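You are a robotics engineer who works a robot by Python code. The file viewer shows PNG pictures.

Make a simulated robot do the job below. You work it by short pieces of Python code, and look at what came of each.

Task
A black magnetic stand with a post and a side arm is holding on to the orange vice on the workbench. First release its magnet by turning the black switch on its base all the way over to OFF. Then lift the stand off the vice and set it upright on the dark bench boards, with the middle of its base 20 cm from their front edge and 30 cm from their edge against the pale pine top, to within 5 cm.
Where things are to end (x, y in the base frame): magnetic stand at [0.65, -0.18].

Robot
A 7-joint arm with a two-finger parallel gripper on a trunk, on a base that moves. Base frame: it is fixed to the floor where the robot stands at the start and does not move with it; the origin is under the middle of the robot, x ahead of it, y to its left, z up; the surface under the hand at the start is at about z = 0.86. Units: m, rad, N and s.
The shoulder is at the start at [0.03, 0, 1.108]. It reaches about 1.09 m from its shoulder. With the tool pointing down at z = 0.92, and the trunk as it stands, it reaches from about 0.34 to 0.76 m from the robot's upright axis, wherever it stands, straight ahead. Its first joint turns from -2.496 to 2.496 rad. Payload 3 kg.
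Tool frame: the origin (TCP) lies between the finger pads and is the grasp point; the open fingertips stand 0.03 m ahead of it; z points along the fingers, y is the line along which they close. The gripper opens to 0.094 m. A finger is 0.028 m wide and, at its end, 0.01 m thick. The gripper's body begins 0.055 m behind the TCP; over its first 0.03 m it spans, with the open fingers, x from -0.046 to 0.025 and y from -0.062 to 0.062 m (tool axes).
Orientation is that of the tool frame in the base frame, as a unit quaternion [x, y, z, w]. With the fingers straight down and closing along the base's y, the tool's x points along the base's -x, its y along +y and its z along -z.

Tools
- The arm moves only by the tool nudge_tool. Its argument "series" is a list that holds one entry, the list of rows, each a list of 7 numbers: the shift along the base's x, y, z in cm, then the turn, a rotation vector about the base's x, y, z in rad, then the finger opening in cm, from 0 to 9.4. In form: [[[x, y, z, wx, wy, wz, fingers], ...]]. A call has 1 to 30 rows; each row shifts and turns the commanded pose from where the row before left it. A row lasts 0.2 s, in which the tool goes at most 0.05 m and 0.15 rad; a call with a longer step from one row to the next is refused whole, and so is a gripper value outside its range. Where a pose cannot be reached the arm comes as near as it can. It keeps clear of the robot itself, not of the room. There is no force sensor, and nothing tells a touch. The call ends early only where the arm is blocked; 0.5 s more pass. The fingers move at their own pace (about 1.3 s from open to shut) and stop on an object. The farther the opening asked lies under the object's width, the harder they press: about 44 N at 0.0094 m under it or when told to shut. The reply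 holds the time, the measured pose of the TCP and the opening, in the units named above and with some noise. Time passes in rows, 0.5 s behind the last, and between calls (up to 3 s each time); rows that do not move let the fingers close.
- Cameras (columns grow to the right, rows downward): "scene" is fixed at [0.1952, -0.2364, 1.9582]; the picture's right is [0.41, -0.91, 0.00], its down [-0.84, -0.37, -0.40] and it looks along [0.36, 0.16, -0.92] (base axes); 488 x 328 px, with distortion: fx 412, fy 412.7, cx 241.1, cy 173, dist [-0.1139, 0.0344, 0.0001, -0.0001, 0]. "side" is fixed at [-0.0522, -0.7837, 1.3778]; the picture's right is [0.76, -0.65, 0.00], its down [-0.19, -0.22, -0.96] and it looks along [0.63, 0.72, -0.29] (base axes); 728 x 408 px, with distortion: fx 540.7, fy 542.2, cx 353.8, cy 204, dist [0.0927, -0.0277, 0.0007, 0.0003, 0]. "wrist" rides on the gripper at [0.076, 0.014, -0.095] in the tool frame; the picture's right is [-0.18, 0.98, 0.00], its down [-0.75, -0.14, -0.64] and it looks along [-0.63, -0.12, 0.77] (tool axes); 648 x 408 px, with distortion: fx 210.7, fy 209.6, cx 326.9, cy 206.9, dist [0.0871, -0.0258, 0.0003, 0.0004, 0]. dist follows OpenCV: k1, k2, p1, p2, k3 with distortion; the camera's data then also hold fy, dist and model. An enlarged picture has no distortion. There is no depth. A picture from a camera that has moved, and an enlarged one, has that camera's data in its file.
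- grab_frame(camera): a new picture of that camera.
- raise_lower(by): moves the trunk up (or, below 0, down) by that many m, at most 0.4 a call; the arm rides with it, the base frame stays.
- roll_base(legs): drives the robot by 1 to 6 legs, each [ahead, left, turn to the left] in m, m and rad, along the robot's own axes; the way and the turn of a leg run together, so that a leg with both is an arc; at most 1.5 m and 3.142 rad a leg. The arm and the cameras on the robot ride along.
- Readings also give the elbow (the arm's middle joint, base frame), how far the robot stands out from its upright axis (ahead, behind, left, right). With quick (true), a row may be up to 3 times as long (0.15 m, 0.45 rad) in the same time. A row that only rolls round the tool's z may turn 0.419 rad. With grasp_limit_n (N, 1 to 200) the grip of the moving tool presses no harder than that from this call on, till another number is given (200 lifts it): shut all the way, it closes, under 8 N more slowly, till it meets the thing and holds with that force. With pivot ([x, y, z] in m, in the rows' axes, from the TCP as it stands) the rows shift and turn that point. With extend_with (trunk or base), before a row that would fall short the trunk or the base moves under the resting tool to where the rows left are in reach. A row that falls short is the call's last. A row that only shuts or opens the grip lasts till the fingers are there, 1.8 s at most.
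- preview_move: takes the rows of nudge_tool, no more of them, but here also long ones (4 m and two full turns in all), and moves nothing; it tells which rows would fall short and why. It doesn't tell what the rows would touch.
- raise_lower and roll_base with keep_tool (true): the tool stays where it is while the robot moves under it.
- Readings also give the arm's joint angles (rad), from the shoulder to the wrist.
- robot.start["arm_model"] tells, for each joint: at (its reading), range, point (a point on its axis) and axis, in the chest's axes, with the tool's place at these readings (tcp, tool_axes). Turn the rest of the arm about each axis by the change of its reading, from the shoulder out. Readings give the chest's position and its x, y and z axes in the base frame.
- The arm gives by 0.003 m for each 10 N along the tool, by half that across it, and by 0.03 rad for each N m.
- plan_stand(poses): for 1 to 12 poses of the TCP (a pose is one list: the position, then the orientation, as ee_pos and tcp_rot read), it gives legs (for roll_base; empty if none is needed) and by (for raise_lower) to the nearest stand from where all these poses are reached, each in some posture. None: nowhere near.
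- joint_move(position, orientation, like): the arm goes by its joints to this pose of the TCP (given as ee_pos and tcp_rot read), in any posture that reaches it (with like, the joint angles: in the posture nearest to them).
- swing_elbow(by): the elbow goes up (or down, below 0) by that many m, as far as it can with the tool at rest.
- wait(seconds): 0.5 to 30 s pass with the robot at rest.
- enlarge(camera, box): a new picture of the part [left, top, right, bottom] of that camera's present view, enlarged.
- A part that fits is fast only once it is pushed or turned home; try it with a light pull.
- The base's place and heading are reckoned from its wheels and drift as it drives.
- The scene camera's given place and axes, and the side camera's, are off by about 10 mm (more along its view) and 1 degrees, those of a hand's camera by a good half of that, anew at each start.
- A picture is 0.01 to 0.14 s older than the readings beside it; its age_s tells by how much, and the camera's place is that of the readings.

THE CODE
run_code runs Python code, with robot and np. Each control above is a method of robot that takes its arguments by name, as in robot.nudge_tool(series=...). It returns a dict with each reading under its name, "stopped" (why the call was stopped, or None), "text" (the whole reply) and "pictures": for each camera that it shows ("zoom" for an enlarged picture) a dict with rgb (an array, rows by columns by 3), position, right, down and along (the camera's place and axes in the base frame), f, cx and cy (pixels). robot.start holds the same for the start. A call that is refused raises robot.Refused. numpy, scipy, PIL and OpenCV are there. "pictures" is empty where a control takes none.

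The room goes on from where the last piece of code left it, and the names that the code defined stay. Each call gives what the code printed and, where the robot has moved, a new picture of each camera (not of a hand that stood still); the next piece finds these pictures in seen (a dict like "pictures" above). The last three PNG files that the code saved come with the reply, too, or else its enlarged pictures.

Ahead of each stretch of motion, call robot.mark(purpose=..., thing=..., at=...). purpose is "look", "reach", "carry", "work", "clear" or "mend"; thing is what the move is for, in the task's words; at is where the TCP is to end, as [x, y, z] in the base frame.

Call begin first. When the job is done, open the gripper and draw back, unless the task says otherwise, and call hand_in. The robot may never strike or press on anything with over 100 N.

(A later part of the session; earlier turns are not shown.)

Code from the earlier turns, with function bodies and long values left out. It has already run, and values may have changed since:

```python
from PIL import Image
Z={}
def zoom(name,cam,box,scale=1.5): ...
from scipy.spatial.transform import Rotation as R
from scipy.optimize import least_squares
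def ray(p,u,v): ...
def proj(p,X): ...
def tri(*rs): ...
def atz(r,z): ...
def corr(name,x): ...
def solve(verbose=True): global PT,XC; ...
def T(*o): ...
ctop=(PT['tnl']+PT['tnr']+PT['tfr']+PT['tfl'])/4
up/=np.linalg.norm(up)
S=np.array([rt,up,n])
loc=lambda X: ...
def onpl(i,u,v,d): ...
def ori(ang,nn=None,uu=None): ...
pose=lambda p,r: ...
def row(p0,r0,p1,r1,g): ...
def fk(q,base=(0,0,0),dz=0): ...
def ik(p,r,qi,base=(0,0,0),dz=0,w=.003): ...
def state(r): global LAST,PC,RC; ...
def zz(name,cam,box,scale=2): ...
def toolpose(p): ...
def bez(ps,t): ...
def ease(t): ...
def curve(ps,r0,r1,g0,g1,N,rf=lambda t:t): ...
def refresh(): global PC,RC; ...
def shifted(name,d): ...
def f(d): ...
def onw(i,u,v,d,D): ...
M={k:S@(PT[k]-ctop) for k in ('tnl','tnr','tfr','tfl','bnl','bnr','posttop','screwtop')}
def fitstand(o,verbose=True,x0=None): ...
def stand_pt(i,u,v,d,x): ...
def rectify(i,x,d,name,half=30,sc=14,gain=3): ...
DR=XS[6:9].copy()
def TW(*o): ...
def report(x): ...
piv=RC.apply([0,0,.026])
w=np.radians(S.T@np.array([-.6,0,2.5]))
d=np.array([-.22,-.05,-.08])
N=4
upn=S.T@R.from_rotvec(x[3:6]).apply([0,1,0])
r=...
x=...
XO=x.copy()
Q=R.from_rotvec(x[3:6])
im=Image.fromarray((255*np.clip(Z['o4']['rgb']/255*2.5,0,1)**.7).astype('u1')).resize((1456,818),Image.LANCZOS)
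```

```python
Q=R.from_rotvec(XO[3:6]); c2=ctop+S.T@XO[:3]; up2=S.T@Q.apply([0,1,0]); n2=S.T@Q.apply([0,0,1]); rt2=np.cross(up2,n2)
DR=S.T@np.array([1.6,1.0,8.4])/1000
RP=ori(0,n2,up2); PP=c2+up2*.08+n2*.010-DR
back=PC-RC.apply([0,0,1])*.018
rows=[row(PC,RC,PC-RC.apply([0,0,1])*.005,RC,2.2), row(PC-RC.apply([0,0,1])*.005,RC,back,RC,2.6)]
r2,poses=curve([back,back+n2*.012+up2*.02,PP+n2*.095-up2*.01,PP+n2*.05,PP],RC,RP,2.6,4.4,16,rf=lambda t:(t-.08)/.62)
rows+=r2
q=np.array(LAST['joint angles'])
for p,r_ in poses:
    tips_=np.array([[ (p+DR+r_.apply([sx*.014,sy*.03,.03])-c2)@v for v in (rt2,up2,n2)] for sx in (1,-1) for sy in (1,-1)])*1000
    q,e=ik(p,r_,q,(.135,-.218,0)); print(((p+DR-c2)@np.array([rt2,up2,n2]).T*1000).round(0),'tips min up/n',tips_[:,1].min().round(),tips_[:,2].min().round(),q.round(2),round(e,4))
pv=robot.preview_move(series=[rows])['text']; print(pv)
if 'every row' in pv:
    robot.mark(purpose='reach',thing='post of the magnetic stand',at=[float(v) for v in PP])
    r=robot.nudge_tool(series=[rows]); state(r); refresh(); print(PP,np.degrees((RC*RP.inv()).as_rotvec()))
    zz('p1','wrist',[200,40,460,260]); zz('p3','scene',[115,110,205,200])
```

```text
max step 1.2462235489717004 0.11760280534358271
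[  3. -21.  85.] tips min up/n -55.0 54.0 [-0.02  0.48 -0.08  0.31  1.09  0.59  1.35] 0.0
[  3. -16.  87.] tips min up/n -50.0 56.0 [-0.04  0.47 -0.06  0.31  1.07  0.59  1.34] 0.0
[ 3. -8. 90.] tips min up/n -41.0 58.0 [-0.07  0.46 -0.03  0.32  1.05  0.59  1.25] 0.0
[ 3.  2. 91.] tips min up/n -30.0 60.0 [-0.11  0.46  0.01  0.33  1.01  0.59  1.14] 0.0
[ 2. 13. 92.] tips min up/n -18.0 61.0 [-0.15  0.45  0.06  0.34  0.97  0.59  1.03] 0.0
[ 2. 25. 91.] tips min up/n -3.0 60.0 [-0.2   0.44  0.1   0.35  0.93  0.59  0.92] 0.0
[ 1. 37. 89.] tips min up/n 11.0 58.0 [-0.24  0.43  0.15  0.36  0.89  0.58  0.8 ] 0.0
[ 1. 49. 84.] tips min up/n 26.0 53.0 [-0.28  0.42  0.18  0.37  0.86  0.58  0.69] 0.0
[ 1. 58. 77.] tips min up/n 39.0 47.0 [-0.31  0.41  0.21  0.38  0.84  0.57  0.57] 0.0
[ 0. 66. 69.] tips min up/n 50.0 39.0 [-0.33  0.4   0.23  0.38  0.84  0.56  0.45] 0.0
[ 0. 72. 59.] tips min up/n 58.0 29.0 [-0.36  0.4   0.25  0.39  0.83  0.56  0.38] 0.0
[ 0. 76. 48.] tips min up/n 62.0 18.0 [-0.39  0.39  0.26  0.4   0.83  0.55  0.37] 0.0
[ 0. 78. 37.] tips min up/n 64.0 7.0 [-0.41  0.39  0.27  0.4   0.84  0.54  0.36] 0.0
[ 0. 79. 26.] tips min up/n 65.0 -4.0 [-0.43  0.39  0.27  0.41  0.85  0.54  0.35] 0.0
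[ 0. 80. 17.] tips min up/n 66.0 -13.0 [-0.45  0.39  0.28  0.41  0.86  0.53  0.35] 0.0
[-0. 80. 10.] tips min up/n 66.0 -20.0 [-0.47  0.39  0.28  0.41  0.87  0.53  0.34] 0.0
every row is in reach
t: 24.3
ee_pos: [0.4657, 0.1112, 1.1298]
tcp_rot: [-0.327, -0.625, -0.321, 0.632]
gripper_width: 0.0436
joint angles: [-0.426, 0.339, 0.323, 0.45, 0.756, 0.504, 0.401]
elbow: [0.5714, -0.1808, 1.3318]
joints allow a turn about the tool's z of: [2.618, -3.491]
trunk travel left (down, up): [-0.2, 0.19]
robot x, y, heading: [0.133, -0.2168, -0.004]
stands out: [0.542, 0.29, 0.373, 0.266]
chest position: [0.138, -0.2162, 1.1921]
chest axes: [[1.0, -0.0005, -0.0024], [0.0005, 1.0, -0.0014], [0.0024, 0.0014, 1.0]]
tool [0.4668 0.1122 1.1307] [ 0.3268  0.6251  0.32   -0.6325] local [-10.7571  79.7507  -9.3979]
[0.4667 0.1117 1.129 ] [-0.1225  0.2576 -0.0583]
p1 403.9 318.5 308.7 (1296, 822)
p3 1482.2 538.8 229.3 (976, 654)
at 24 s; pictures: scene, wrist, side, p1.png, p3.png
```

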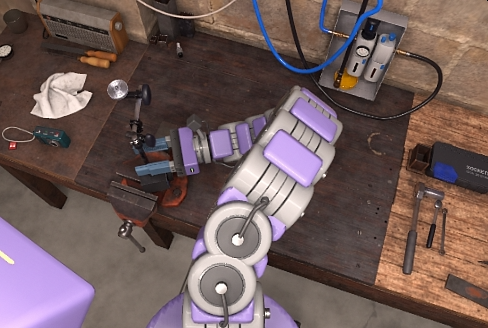

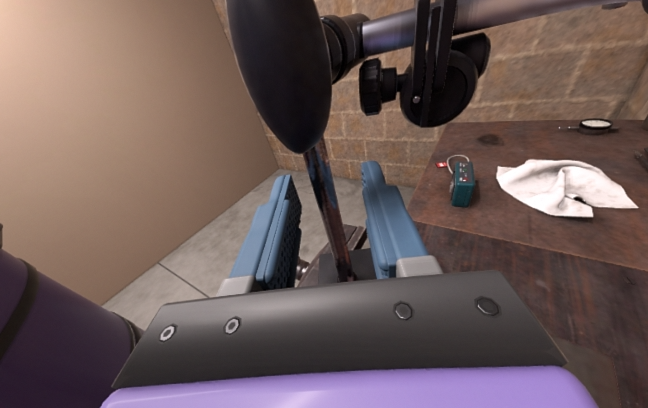

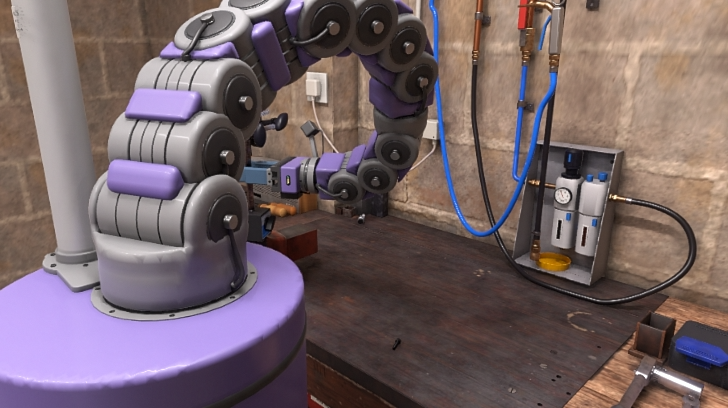

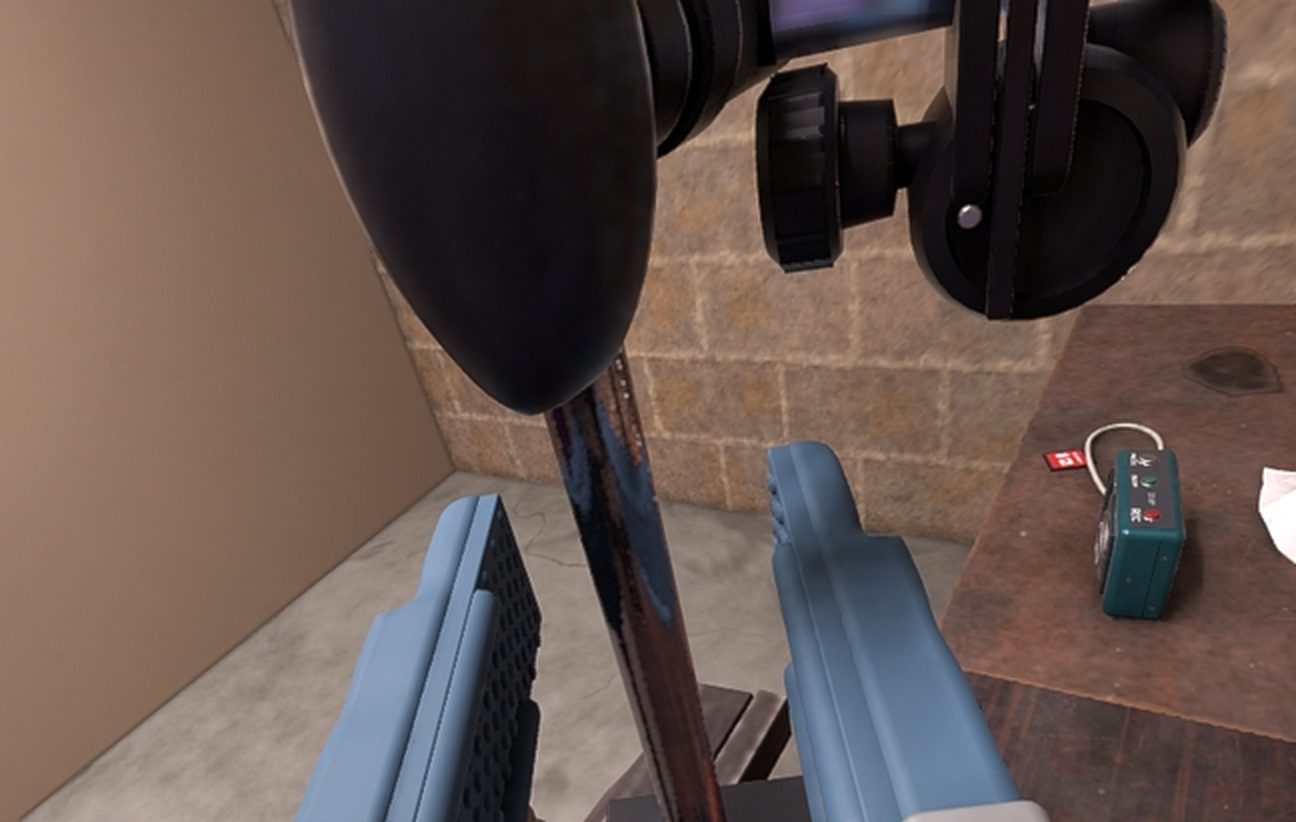

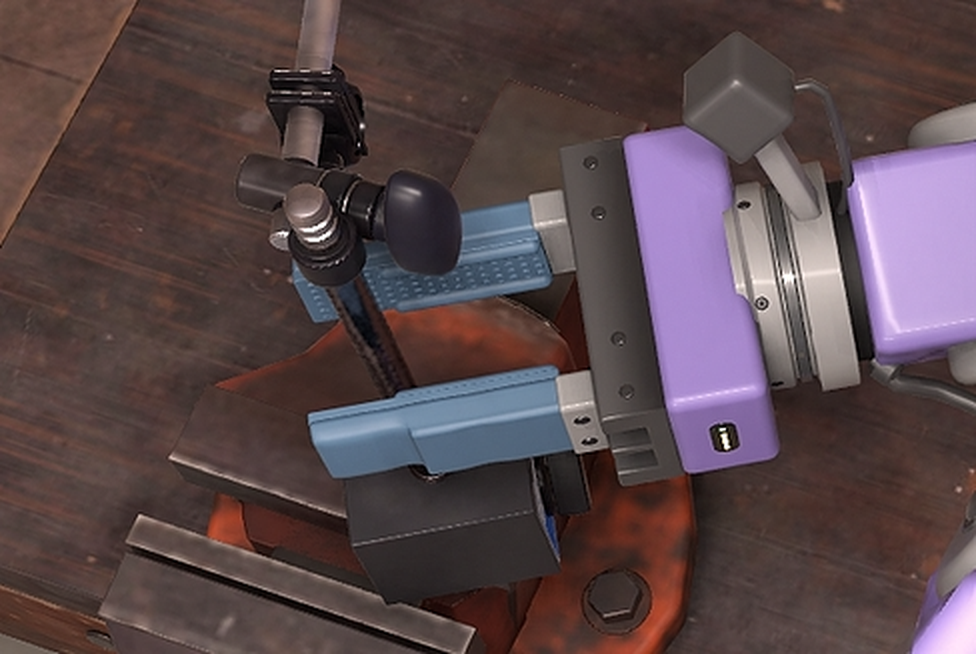

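```python
pw=corr('p1',XC)
for xx in (.014,0,-.014): print(xx,proj(pw,PC+RC.apply([xx,0,.01])),proj(pw,PC+RC.apply([xx,.001,.01])))
for y in (.022,-.022): print(y,proj(pw,PC+RC.apply([.0134,y,.03])))
print('post centre line', [(v,(545+(v-412)*(668-545)/(820-412)+622+(v-350)*(724-622)/(820-350))/2) for v in (540,600,650)])
corner=np.array([.481,-.484]); e=np.array([.4449-.4827,-.0331+.4847]); e/=np.linalg.norm(e); m_=np.array([e[1],-e[0]])
print('goal by edges',corner+.2*m_+.3*e)
GOAL=np.array([.652,-.175,XC[19]])
bot=c2-up2*.0536
botT=RC.inv().apply(bot-DR-PC); upT=RC.inv().apply(up2); print('bottom in tool',botT,upT)
def upright(r):
    u=r.apply(upT); a=np.cross(u,[0,0,1]); return R.from_rotvec(a)*r
RG=upright(R.from_euler('z',-55,degrees=True)*RC)
PG=GOAL-DR-RG.apply(botT)
L1=PC+[0,0,.02]
rowsC,posesC=curve([L1,L1+[0,0,.04],PG+[-.04,.06,.20],PG+[0,0,.11],PG+[0,0,.02]],RC,RG,0,0,22,rf=lambda t:(t-.05)/.8)
q=np.array(LAST['joint angles'])
endT=[RC.inv().apply(c2+np.array([rt2,up2,n2]).T@np.array(v)-DR-PC) for v in ([.119,.189,-.025],[.11,.157,.035],[0,.177,0])]
for p,r_ in posesC:
    q,er=ik(p,r_,q,(.135,-.218,0)); pts=fk(q,(.135,-.218,0))[0]
    dm=min(np.linalg.norm(p+r_.apply(v)-(a+(b-a)*t)) for v in endT for a,b in zip(pts[:5],pts[1:6]) for t in (0,.25,.5,.75,1))
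    print((p+DR+r_.apply(botT)).round(3),q.round(2),round(er,4),round(dm,3))
print(robot.preview_move(series=[[[0,0,2,0,0,0,0]]+rowsC+[[0,0,-2.3,0,0,0,0]]])['text'])
```

```text
0.014 [628.8568 536.3634] [635.8198 535.2797]
0 [646.4353 612.0751] [652.9185 611.142 ]
-0.014 [661.6746 677.7121] [667.7398 676.9003]
0.022 [768.0151 447.266 ]
-0.022 [499.0496 491.7824]
post centre line [(540, 623.4111389236546), (600, 638.9658948685857), (650, 651.9281914893617)]
goal by edges [ 0.6553 -0.1684]
bottom in tool [-0.1353  0.0003  0.0096] [ 1.     -0.0049  0.0009]
max step 3.09306024327948 0.06806720842301404
[0.467 0.113 1.02 ] [-0.46  0.37  0.29  0.43  0.84  0.52  0.38] 0.0 0.216
[0.469 0.11  1.025] [-0.45  0.36  0.3   0.43  0.84  0.52  0.38] 0.0 0.216
[0.473 0.104 1.029] [-0.42  0.36  0.3   0.44  0.84  0.51  0.36] 0.0 0.216
[0.48  0.093 1.034] [-0.39  0.36  0.31  0.45  0.84  0.5   0.34] 0.0 0.216
[0.489 0.079 1.037] [-0.34  0.35  0.31  0.46  0.84  0.49  0.32] 0.0 0.216
[0.5   0.061 1.04 ] [-0.28  0.35  0.32  0.46  0.83  0.48  0.31] 0.0 0.216
[0.514 0.04  1.04 ] [-0.21  0.35  0.32  0.47  0.83  0.48  0.3 ] 0.0 0.216
[0.529 0.016 1.04 ] [-0.14  0.35  0.32  0.47  0.82  0.48  0.29] 0.0 0.216
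[ 0.545 -0.01   1.037] [-0.08  0.36  0.32  0.47  0.82  0.48  0.29] 0.0 0.216
[ 0.561 -0.036  1.031] [-0.01  0.36  0.31  0.46  0.83  0.48  0.29] 0.0 0.216
[ 0.577 -0.061  1.024] [0.05 0.37 0.31 0.46 0.84 0.49 0.29] 0.0 0.216
[ 0.593 -0.085  1.014] [0.1  0.37 0.31 0.45 0.87 0.49 0.29] 0.0 0.216
[ 0.606 -0.106  1.003] [0.14 0.38 0.3  0.44 0.9  0.5  0.28] 0.0 0.216
[ 0.618 -0.125  0.989] [0.18 0.4  0.3  0.43 0.93 0.5  0.26] 0.0 0.216
[ 0.629 -0.14   0.975] [0.2  0.41 0.29 0.43 0.97 0.5  0.24] 0.0 0.216
[ 0.637 -0.152  0.96 ] [0.23 0.42 0.29 0.42 1.02 0.5  0.21] 0.0 0.216
[ 0.643 -0.161  0.944] [0.24 0.43 0.29 0.42 1.07 0.5  0.18] 0.0 0.216
[ 0.647 -0.168  0.929] [0.25 0.45 0.28 0.41 1.1  0.5  0.16] 0.0 0.216
[ 0.65  -0.172  0.915] [0.26 0.46 0.26 0.4  1.13 0.51 0.17] 0.0 0.216
[ 0.651 -0.174  0.902] [0.27 0.47 0.24 0.39 1.16 0.52 0.17] 0.0 0.216
[ 0.652 -0.175  0.891] [0.29 0.48 0.21 0.38 1.19 0.53 0.17] 0.0 0.216
[ 0.652 -0.175  0.882] [0.31 0.49 0.19 0.38 1.22 0.53 0.17] 0.0 0.216
every row is in reach
at 24 s; pictures: scene, wrist, side
```

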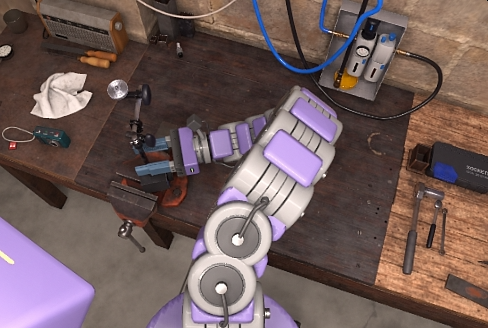

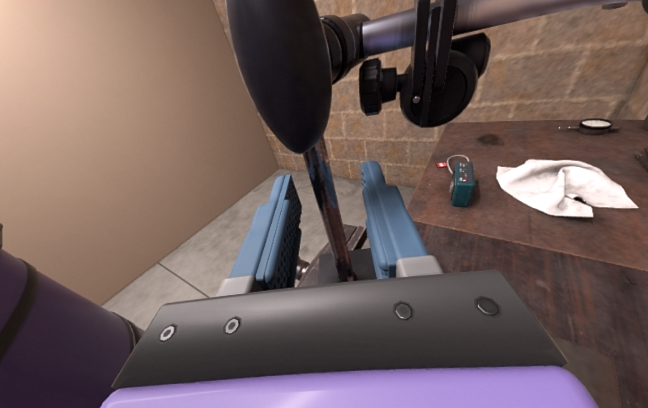

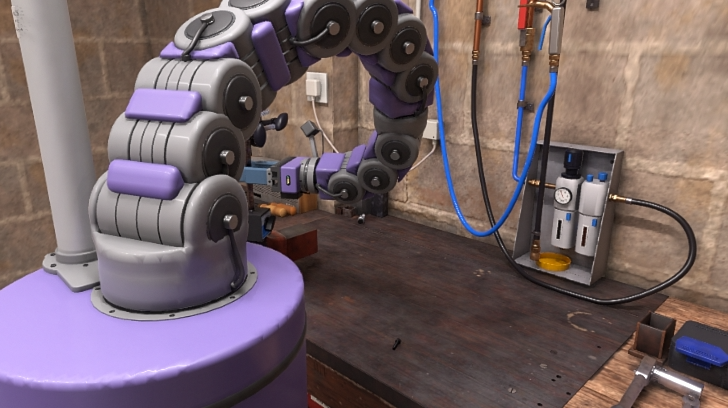

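```python
P_gr=PC.copy(); R_gr=RC
r=robot.nudge_tool(series=[[[0,0,0,0,0,0,0]]]); print(r['gripper_width'])
if .008<r['gripper_width']<.016:
    robot.mark(purpose='carry',thing='magnetic stand',at=[float(v) for v in PG])
    r=robot.nudge_tool(series=[[[0,0,.4,0,0,0,0],[0,0,.7,0,0,0,0],[0,0,.9,0,0,0,0]]]); state(r); refresh()
    print(PC-P_gr,np.degrees((RC*R_gr.inv()).as_rotvec()))
    zz('q1','wrist',[200,40,460,300]); zz('q2','side',[235,150,315,250]); zz('q3','scene',[115,110,205,200])
```

```text
0.0115
t: 26.2
ee_pos: [0.4657, 0.1122, 1.1487]
tcp_rot: [-0.329, -0.627, -0.319, 0.631]
gripper_width: 0.0115
joint angles: [-0.408, 0.319, 0.318, 0.459, 0.756, 0.499, 0.435]
elbow: [0.5644, -0.1877, 1.3539]
joints allow a turn about the tool's z of: [2.618, -3.665]
trunk travel left (down, up): [-0.2, 0.19]
robot x, y, heading: [0.133, -0.2168, -0.004]
stands out: [0.541, 0.29, 0.364, 0.266]
chest position: [0.1392, -0.2152, 1.1923]
chest axes: [[1.0, -0.0004, -0.0029], [0.0004, 1.0, -0.0025], [0.0029, 0.0025, 1.0]]
tool [0.4658 0.1126 1.1499] [ 0.3293  0.627   0.3174 -0.6307] local [-11.9495  98.9052 -10.6687]
[-0.001   0.0004  0.0192] [-0.5055 -0.0789  0.0144]
q1 341.7 319.4 261.2 (1296, 822)
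q2 2218.3 686.2 220.6 (1456, 818)
q3 1482.2 538.8 229.3 (976, 654)
at 26 s; pictures: scene, wrist, side, q1.png, q2.png, q3.png
```

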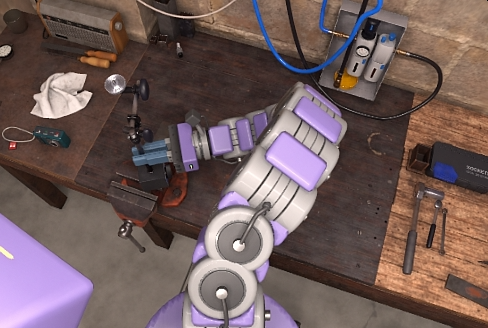

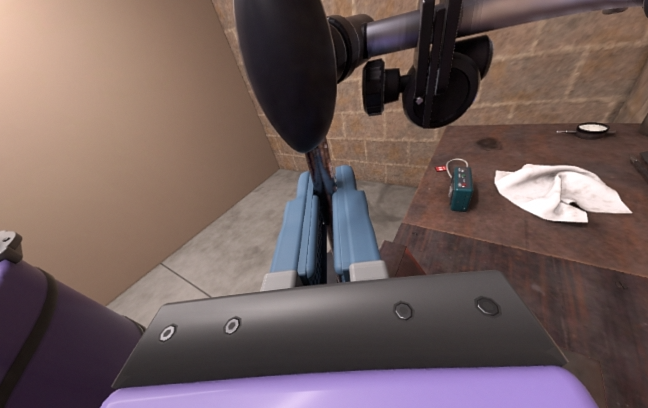

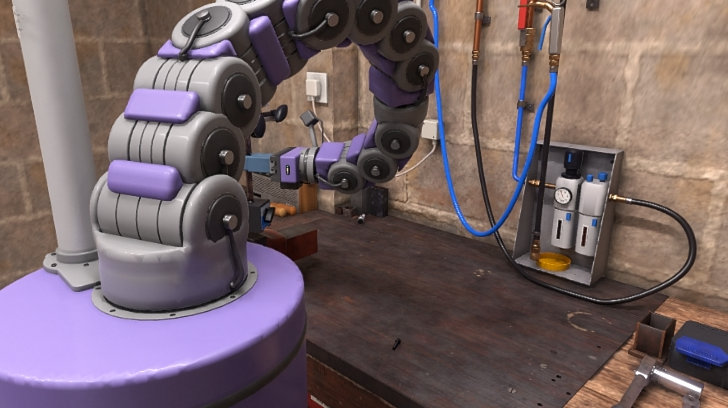

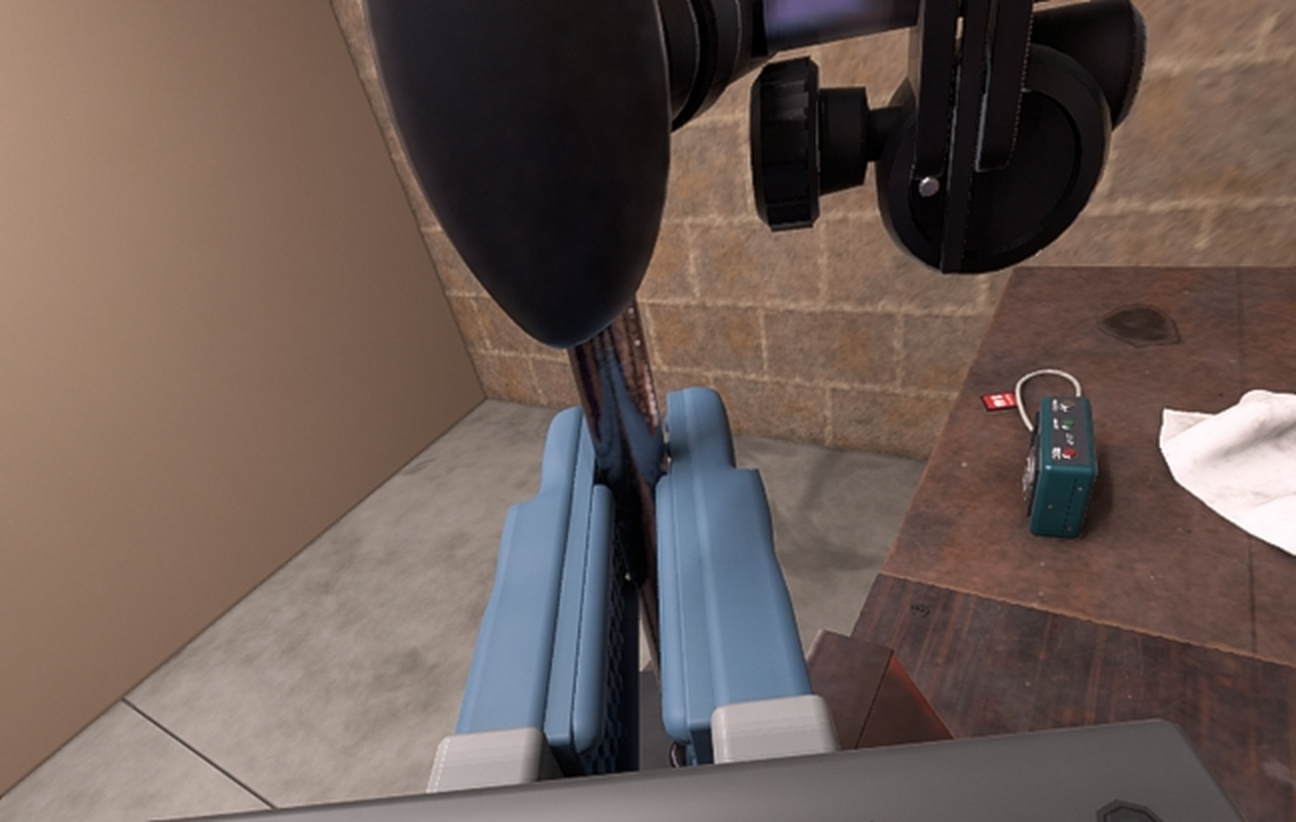

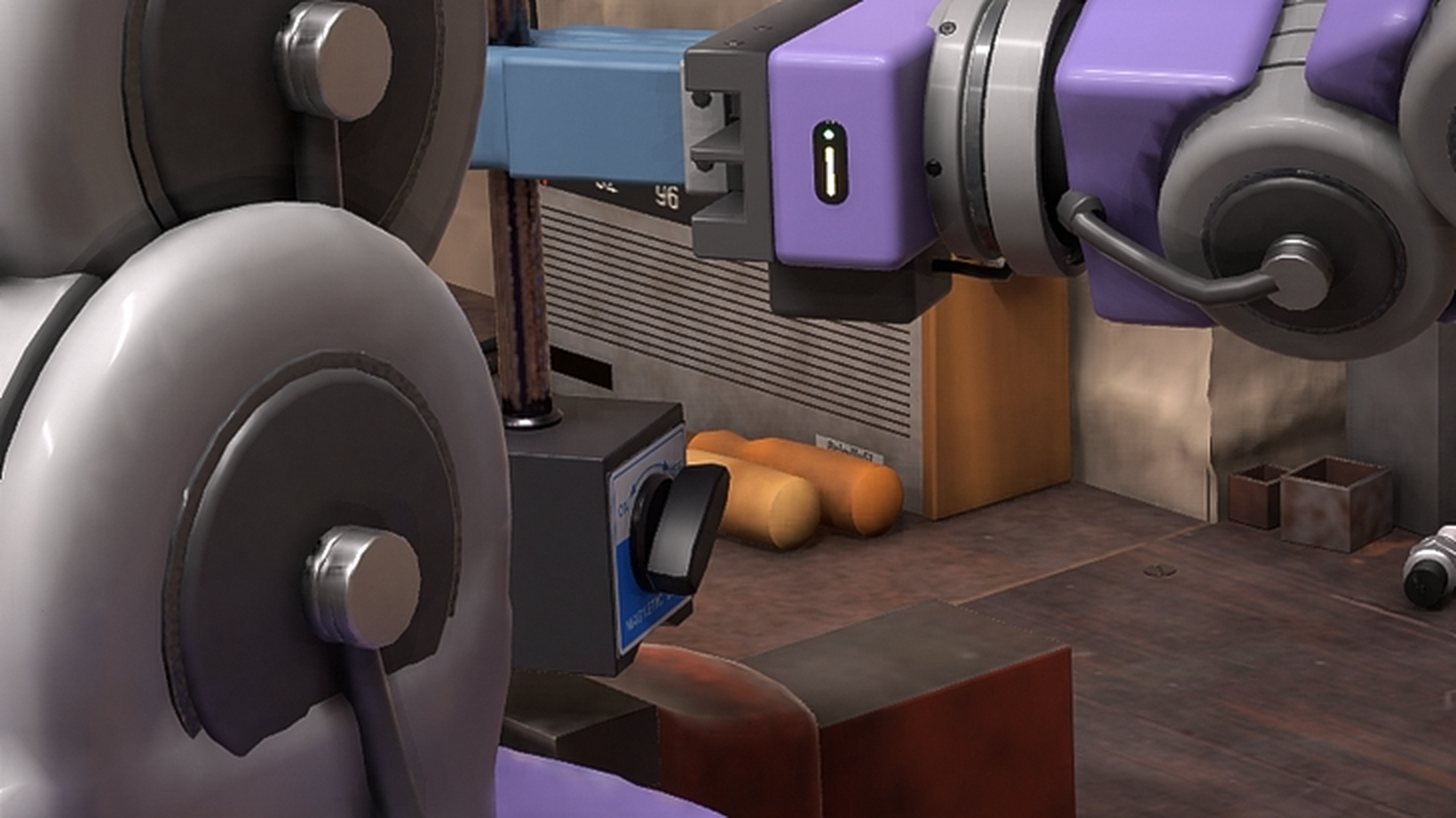

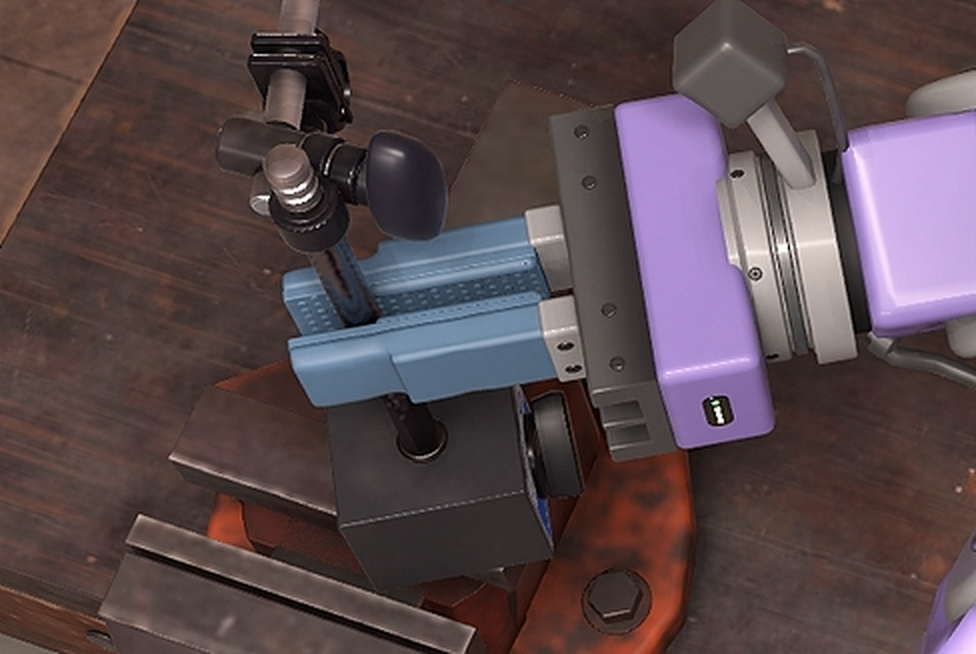

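```python
r=robot.nudge_tool(series=[rowsC]); state(r); refresh()
print('bottom',PC+DR+RC.apply(botT),'up',RC.apply(upT))
zz('r1','side',[340,170,540,350]); zz('r2','scene',[220,110,340,230])
```

```text
t: 31.6
ee_pos: [0.6432, -0.1816, 1.0154]
tcp_rot: [0.579, 0.408, 0.574, -0.411]
gripper_width: 0.0115
joint angles: [0.101, 0.431, 0.49, 0.407, 0.817, 0.489, 0.234]
elbow: [0.4914, -0.4526, 1.2285]
joints allow a turn about the tool's z of: [2.793, -3.316]
trunk travel left (down, up): [-0.2, 0.19]
robot x, y, heading: [0.133, -0.2168, -0.004]
stands out: [0.536, 0.288, 0.266, 0.31]
chest position: [0.1405, -0.2186, 1.193]
chest axes: [[1.0, -0.0004, -0.0038], [0.0004, 1.0, 0.0007], [0.0038, -0.0007, 1.0]]
tool [ 0.6437 -0.1797  1.0168] [ 0.5795  0.4069  0.5735 -0.412 ] local [-52.7354 -30.1408 330.6178]
bottom [ 0.6522 -0.1762  0.8823] up [0.0067 0.0015 1.    ]
r1 1238.4 168.8 77.6 (1456, 818)
r2 1116.1 137.4 171.9 (976, 654)
at 32 s; pictures: scene, wrist, side, r1.png, r2.png
```

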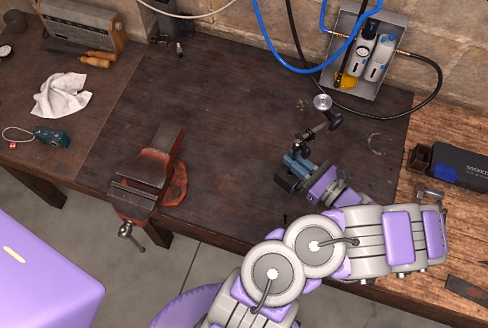

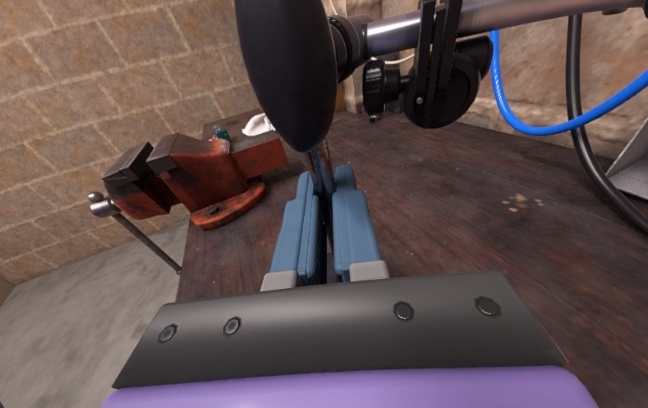

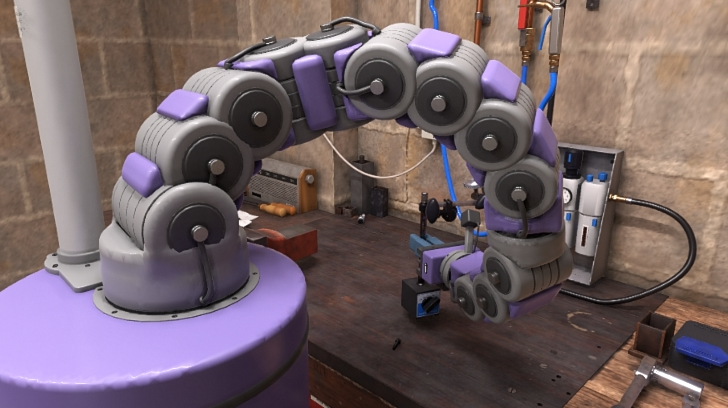

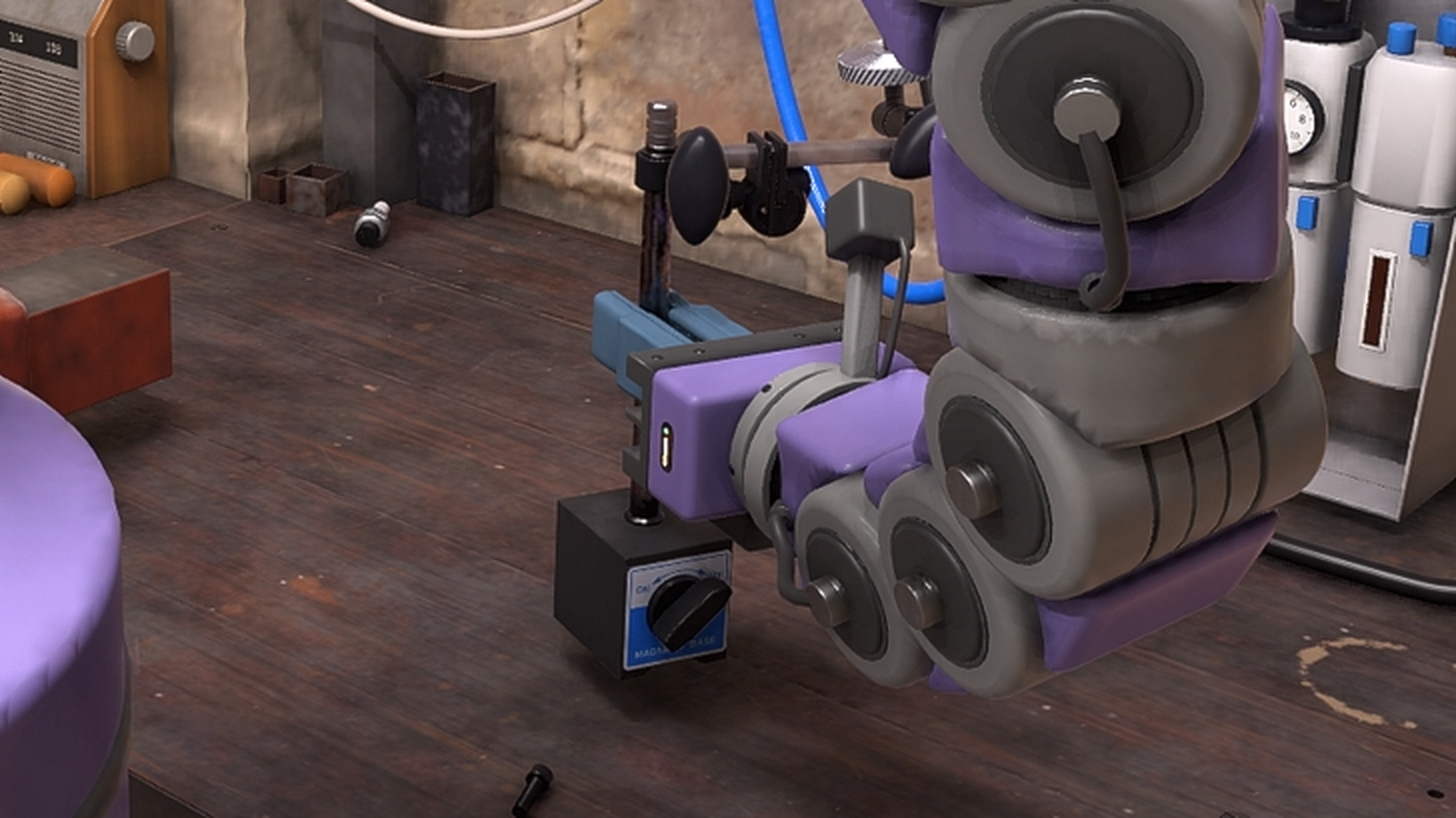

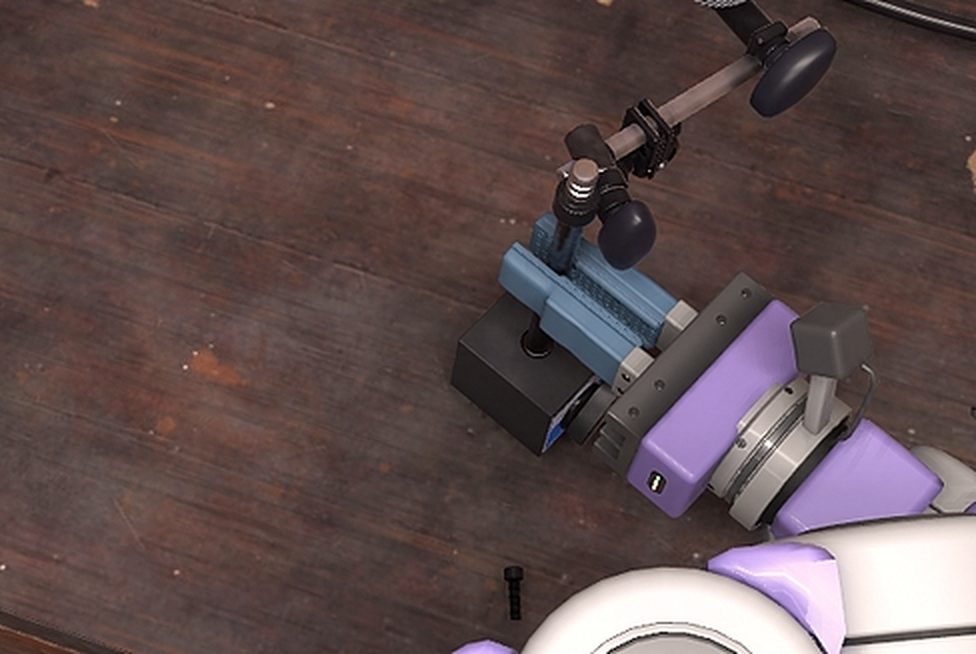

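```python
def fitfixed(o,x0):
    def f(x):
        Q=R.from_rotvec(x[3:6]); r=[]
        for k,i,u,v in o:
            X=x[:3]+Q.apply(S.T@M[k]); p=corr(i,XC)
            r+=list((proj(p,X)-[u,v])/(Z[i]['f']*Z[i]['scale'])*np.linalg.norm(X-p['position'])*1000)
        return np.array(r)
    s=least_squares(f,x0); Q=R.from_rotvec(s.x[3:]); u=Q.apply(up)
    print('bottom',s.x[:3]-u*.0536,'up',u,'res',s.fun.round(1)); return s.x,u
xx,uu=fitfixed([('tnl','r1',557,501),('bnl','r1',554,617),('bnr','r1',621,679),('tnr','r1',624,561),('bfr','r1',727,658),('posttop','r1',662,103),
 ('tnl','r2',459,341),('bnl','r2',450,383),('bnr','r2',541,456),('tnr','r2',552,418),('posttop','r2',585,170)],np.array([.65,-.175,.935,0,0,-1.]))
```

```text
bottom [ 0.6476 -0.1743  0.8833] up [ 0.0129 -0.0001  0.9999] res [ 0.4 -0.2 -0.  -0.1  0.3  0.6  0.8 -0.9 -0.2  0.1  0.1 -0.1 -0.   0.
  0.2  0.3 -0.8  0.5 -0.3 -0.7 -0.2  0.5]
at 32 s; pictures: none, as the robot has not moved
```

```python
dz=np.array([-.7,-.65,-.45,-.3,-.17,-.1]); k=dz/dz.sum()
w=np.cross(uu,[0,0,1])*.8
rows=[[float(.1*a),0,float(z)]+list(map(float,w*a))+[0] for z,a in zip(dz,k)]
P_b=PC.copy()
robot.mark(purpose='carry',thing='magnetic stand',at=[float(v) for v in PC+[.001,0,-.0237]])
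r=robot.nudge_tool(series=[rows]); state(r); refresh(); print(PC-P_b)
zz('s1','side',[380,260,470,340]); zz('s2','scene',[255,135,325,205])
```

```text
t: 33.0
ee_pos: [0.6435, -0.1804, 0.9944]
tcp_rot: [0.575, 0.41, 0.578, -0.408]
gripper_width: 0.0115
joint angles: [0.061, 0.456, 0.494, 0.389, 0.852, 0.51, 0.201]
elbow: [0.5005, -0.4416, 1.2114]
joints allow a turn about the tool's z of: [2.967, -3.142]
trunk travel left (down, up): [-0.2, 0.19]
robot x, y, heading: [0.1331, -0.2169, -0.004]
stands out: [0.536, 0.288, 0.266, 0.303]
chest position: [0.1395, -0.2204, 1.1921]
chest axes: [[1.0, -0.0004, -0.0032], [0.0004, 1.0, 0.0008], [0.0032, -0.0008, 1.0]]
tool [ 0.6437 -0.1807  0.9957] [ 0.5754  0.4103  0.5778 -0.4082] local [-52.6855 -51.1951 331.7243]
[-0.     -0.001  -0.0211]
s1 2786.4 -0.9 -286.0 (1456, 818)
s2 1921.4 14.8 177.7 (976, 654)
at 33 s; pictures: scene, wrist, side, s1.png, s2.png
```

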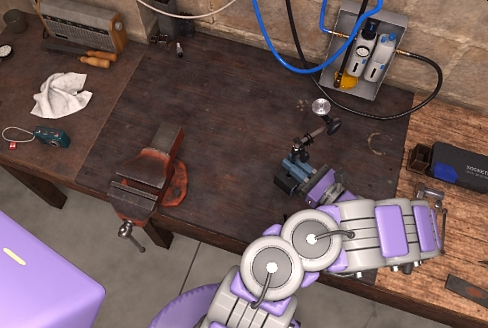

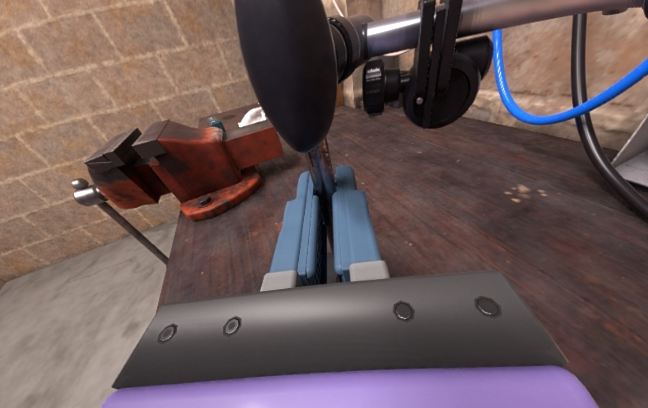

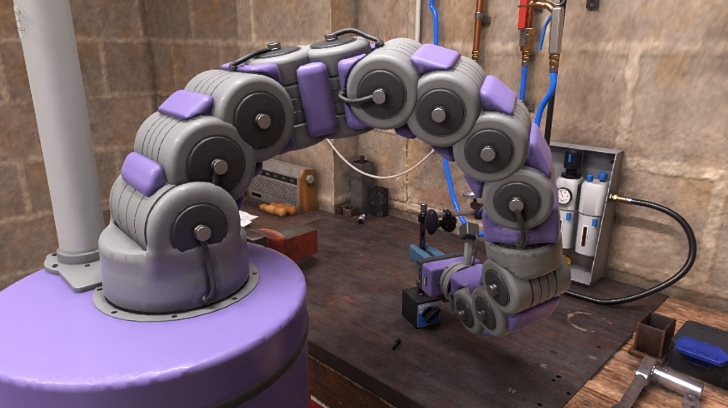

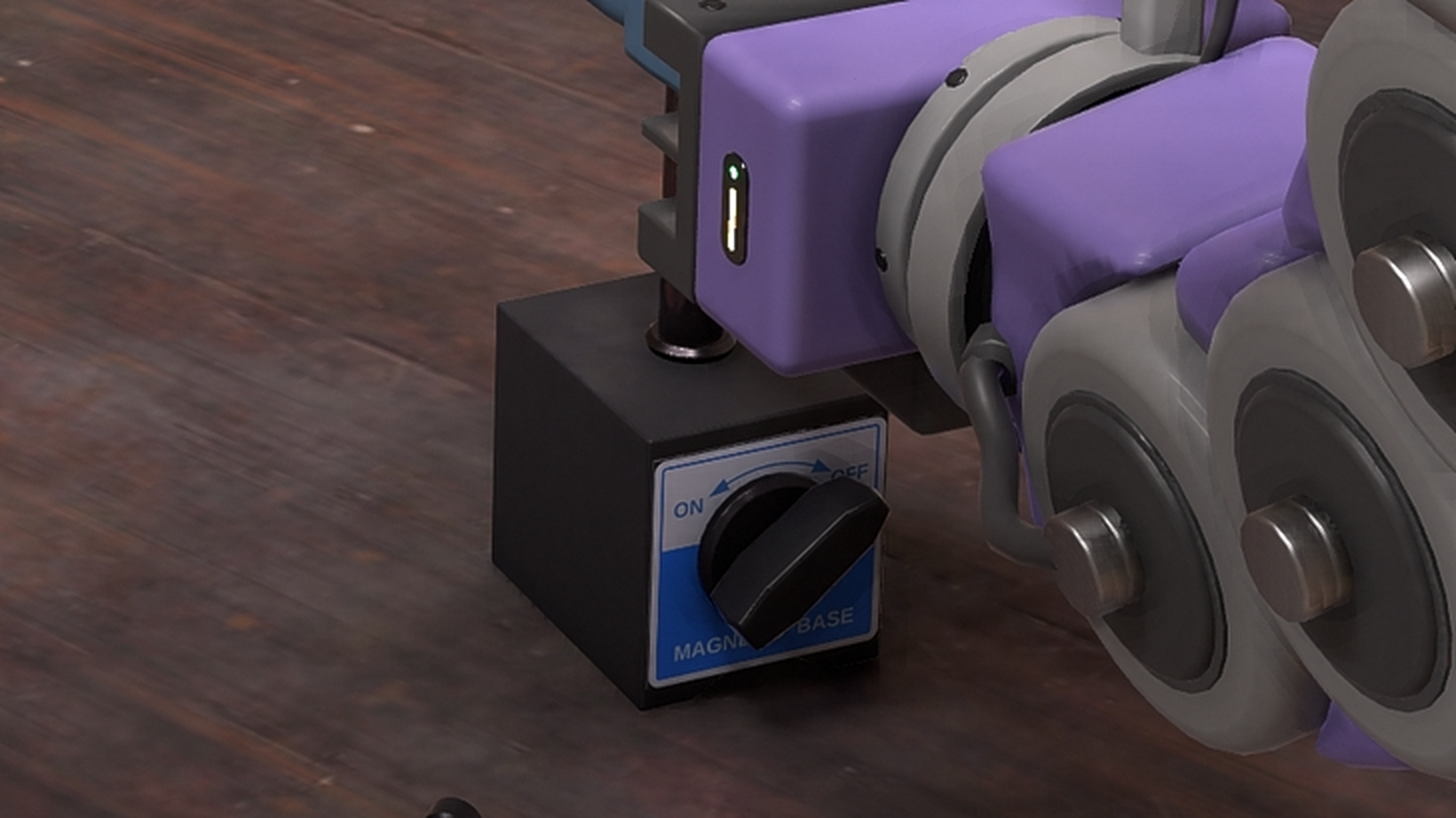

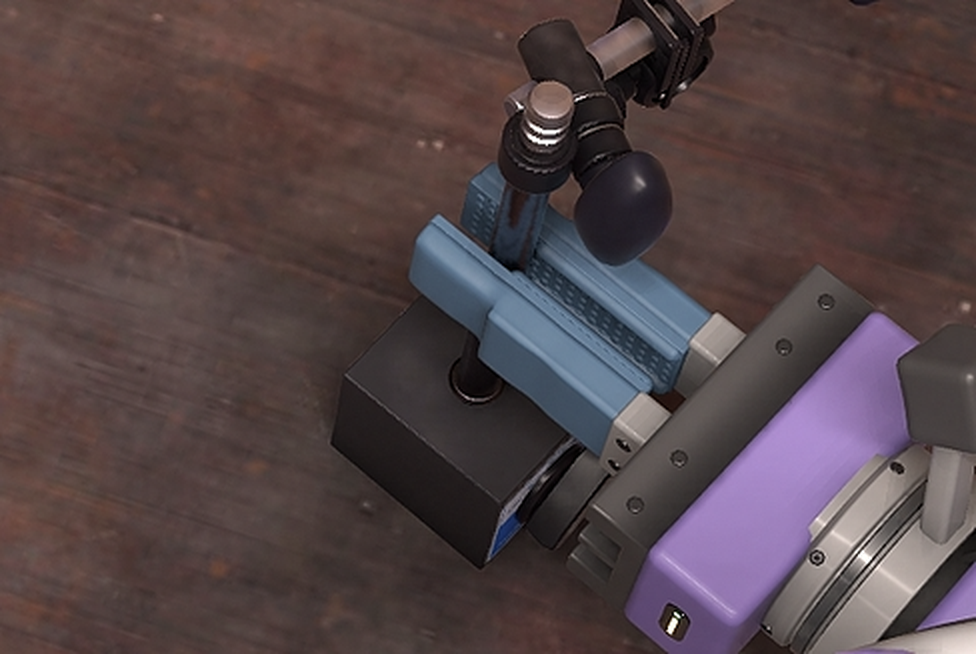

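```python
xx,uu=fitfixed([('tnl','s1',498,305),('bnl','s1',492,563),('bnr','s1',641,710),('tnr','s1',647,441),('bfr','s1',878,657),
 ('tnl','s2',345,375),('bnl','s2',332,443),('bnr','s2',482,568),('tnr','s2',500,506),('posttop','s2',551,100)],xx)
b=xx[:3]-uu*.0536
zt=RC.apply([0,0,1])
rows,poses=curve([PC,PC-zt*.07,PC-zt*.115+[0,0,.05]],RC,RC,4.5,7,9)
rows=[[0,0,0,0,0,0,4.5]]+rows
pv=robot.preview_move(series=[rows])['text']; print(pv)
if abs(b[2]-XC[19])<.0015 and 'every row' in pv:
    robot.mark(purpose='clear',thing='magnetic stand',at=[float(v) for v in poses[-1][0]])
    r=robot.nudge_tool(series=[rows]); state(r); refresh()
    zz('t1','side',[380,190,500,340]); zz('t2','scene',[250,90,370,210]); zz('t3','wrist',[250,120,420,300])
```

```text
bottom [ 0.6496 -0.175   0.8628] up [-0.0009  0.0026  1.    ] res [ 0.2 -0.1  0.3 -0.2  0.2  0.1  0.3  0.  -0.1 -0.1 -0.1 -0.  -0.2  0.3
 -0.3  0.5 -0.1 -0.5 -0.1  0.1]
max step 1.7367267467242613 0.0
every row is in reach
t: 36.8
ee_pos: [0.6053, -0.2878, 1.0416]
tcp_rot: [0.576, 0.412, 0.578, -0.406]
gripper_width: 0.0698
joint angles: [0.304, 0.415, 0.503, 0.375, 0.599, 0.538, 0.354]
elbow: [0.4304, -0.5236, 1.2537]
joints allow a turn about the tool's z of: [2.793, -3.316]
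trunk travel left (down, up): [-0.2, 0.19]
robot x, y, heading: [0.1329, -0.2168, -0.004]
stands out: [0.524, 0.288, 0.266, 0.398]
chest position: [0.1377, -0.2194, 1.192]
chest axes: [[1.0, -0.0004, -0.0022], [0.0004, 1.0, 0.0015], [0.0022, -0.0015, 1.0]]
tool [ 0.6059 -0.2868  1.0408] [ 0.5767  0.4114  0.578  -0.4051] local [-150.2865   -8.4994  389.7861]
t1 1485.2 128.7 38.3 (1456, 818)
t2 1109.5 55.7 226.6 (976, 654)
t3 485.2 306.1 198.4 (1296, 822)
at 37 s; pictures: scene, wrist, side, t1.png, t2.png, t3.png
```

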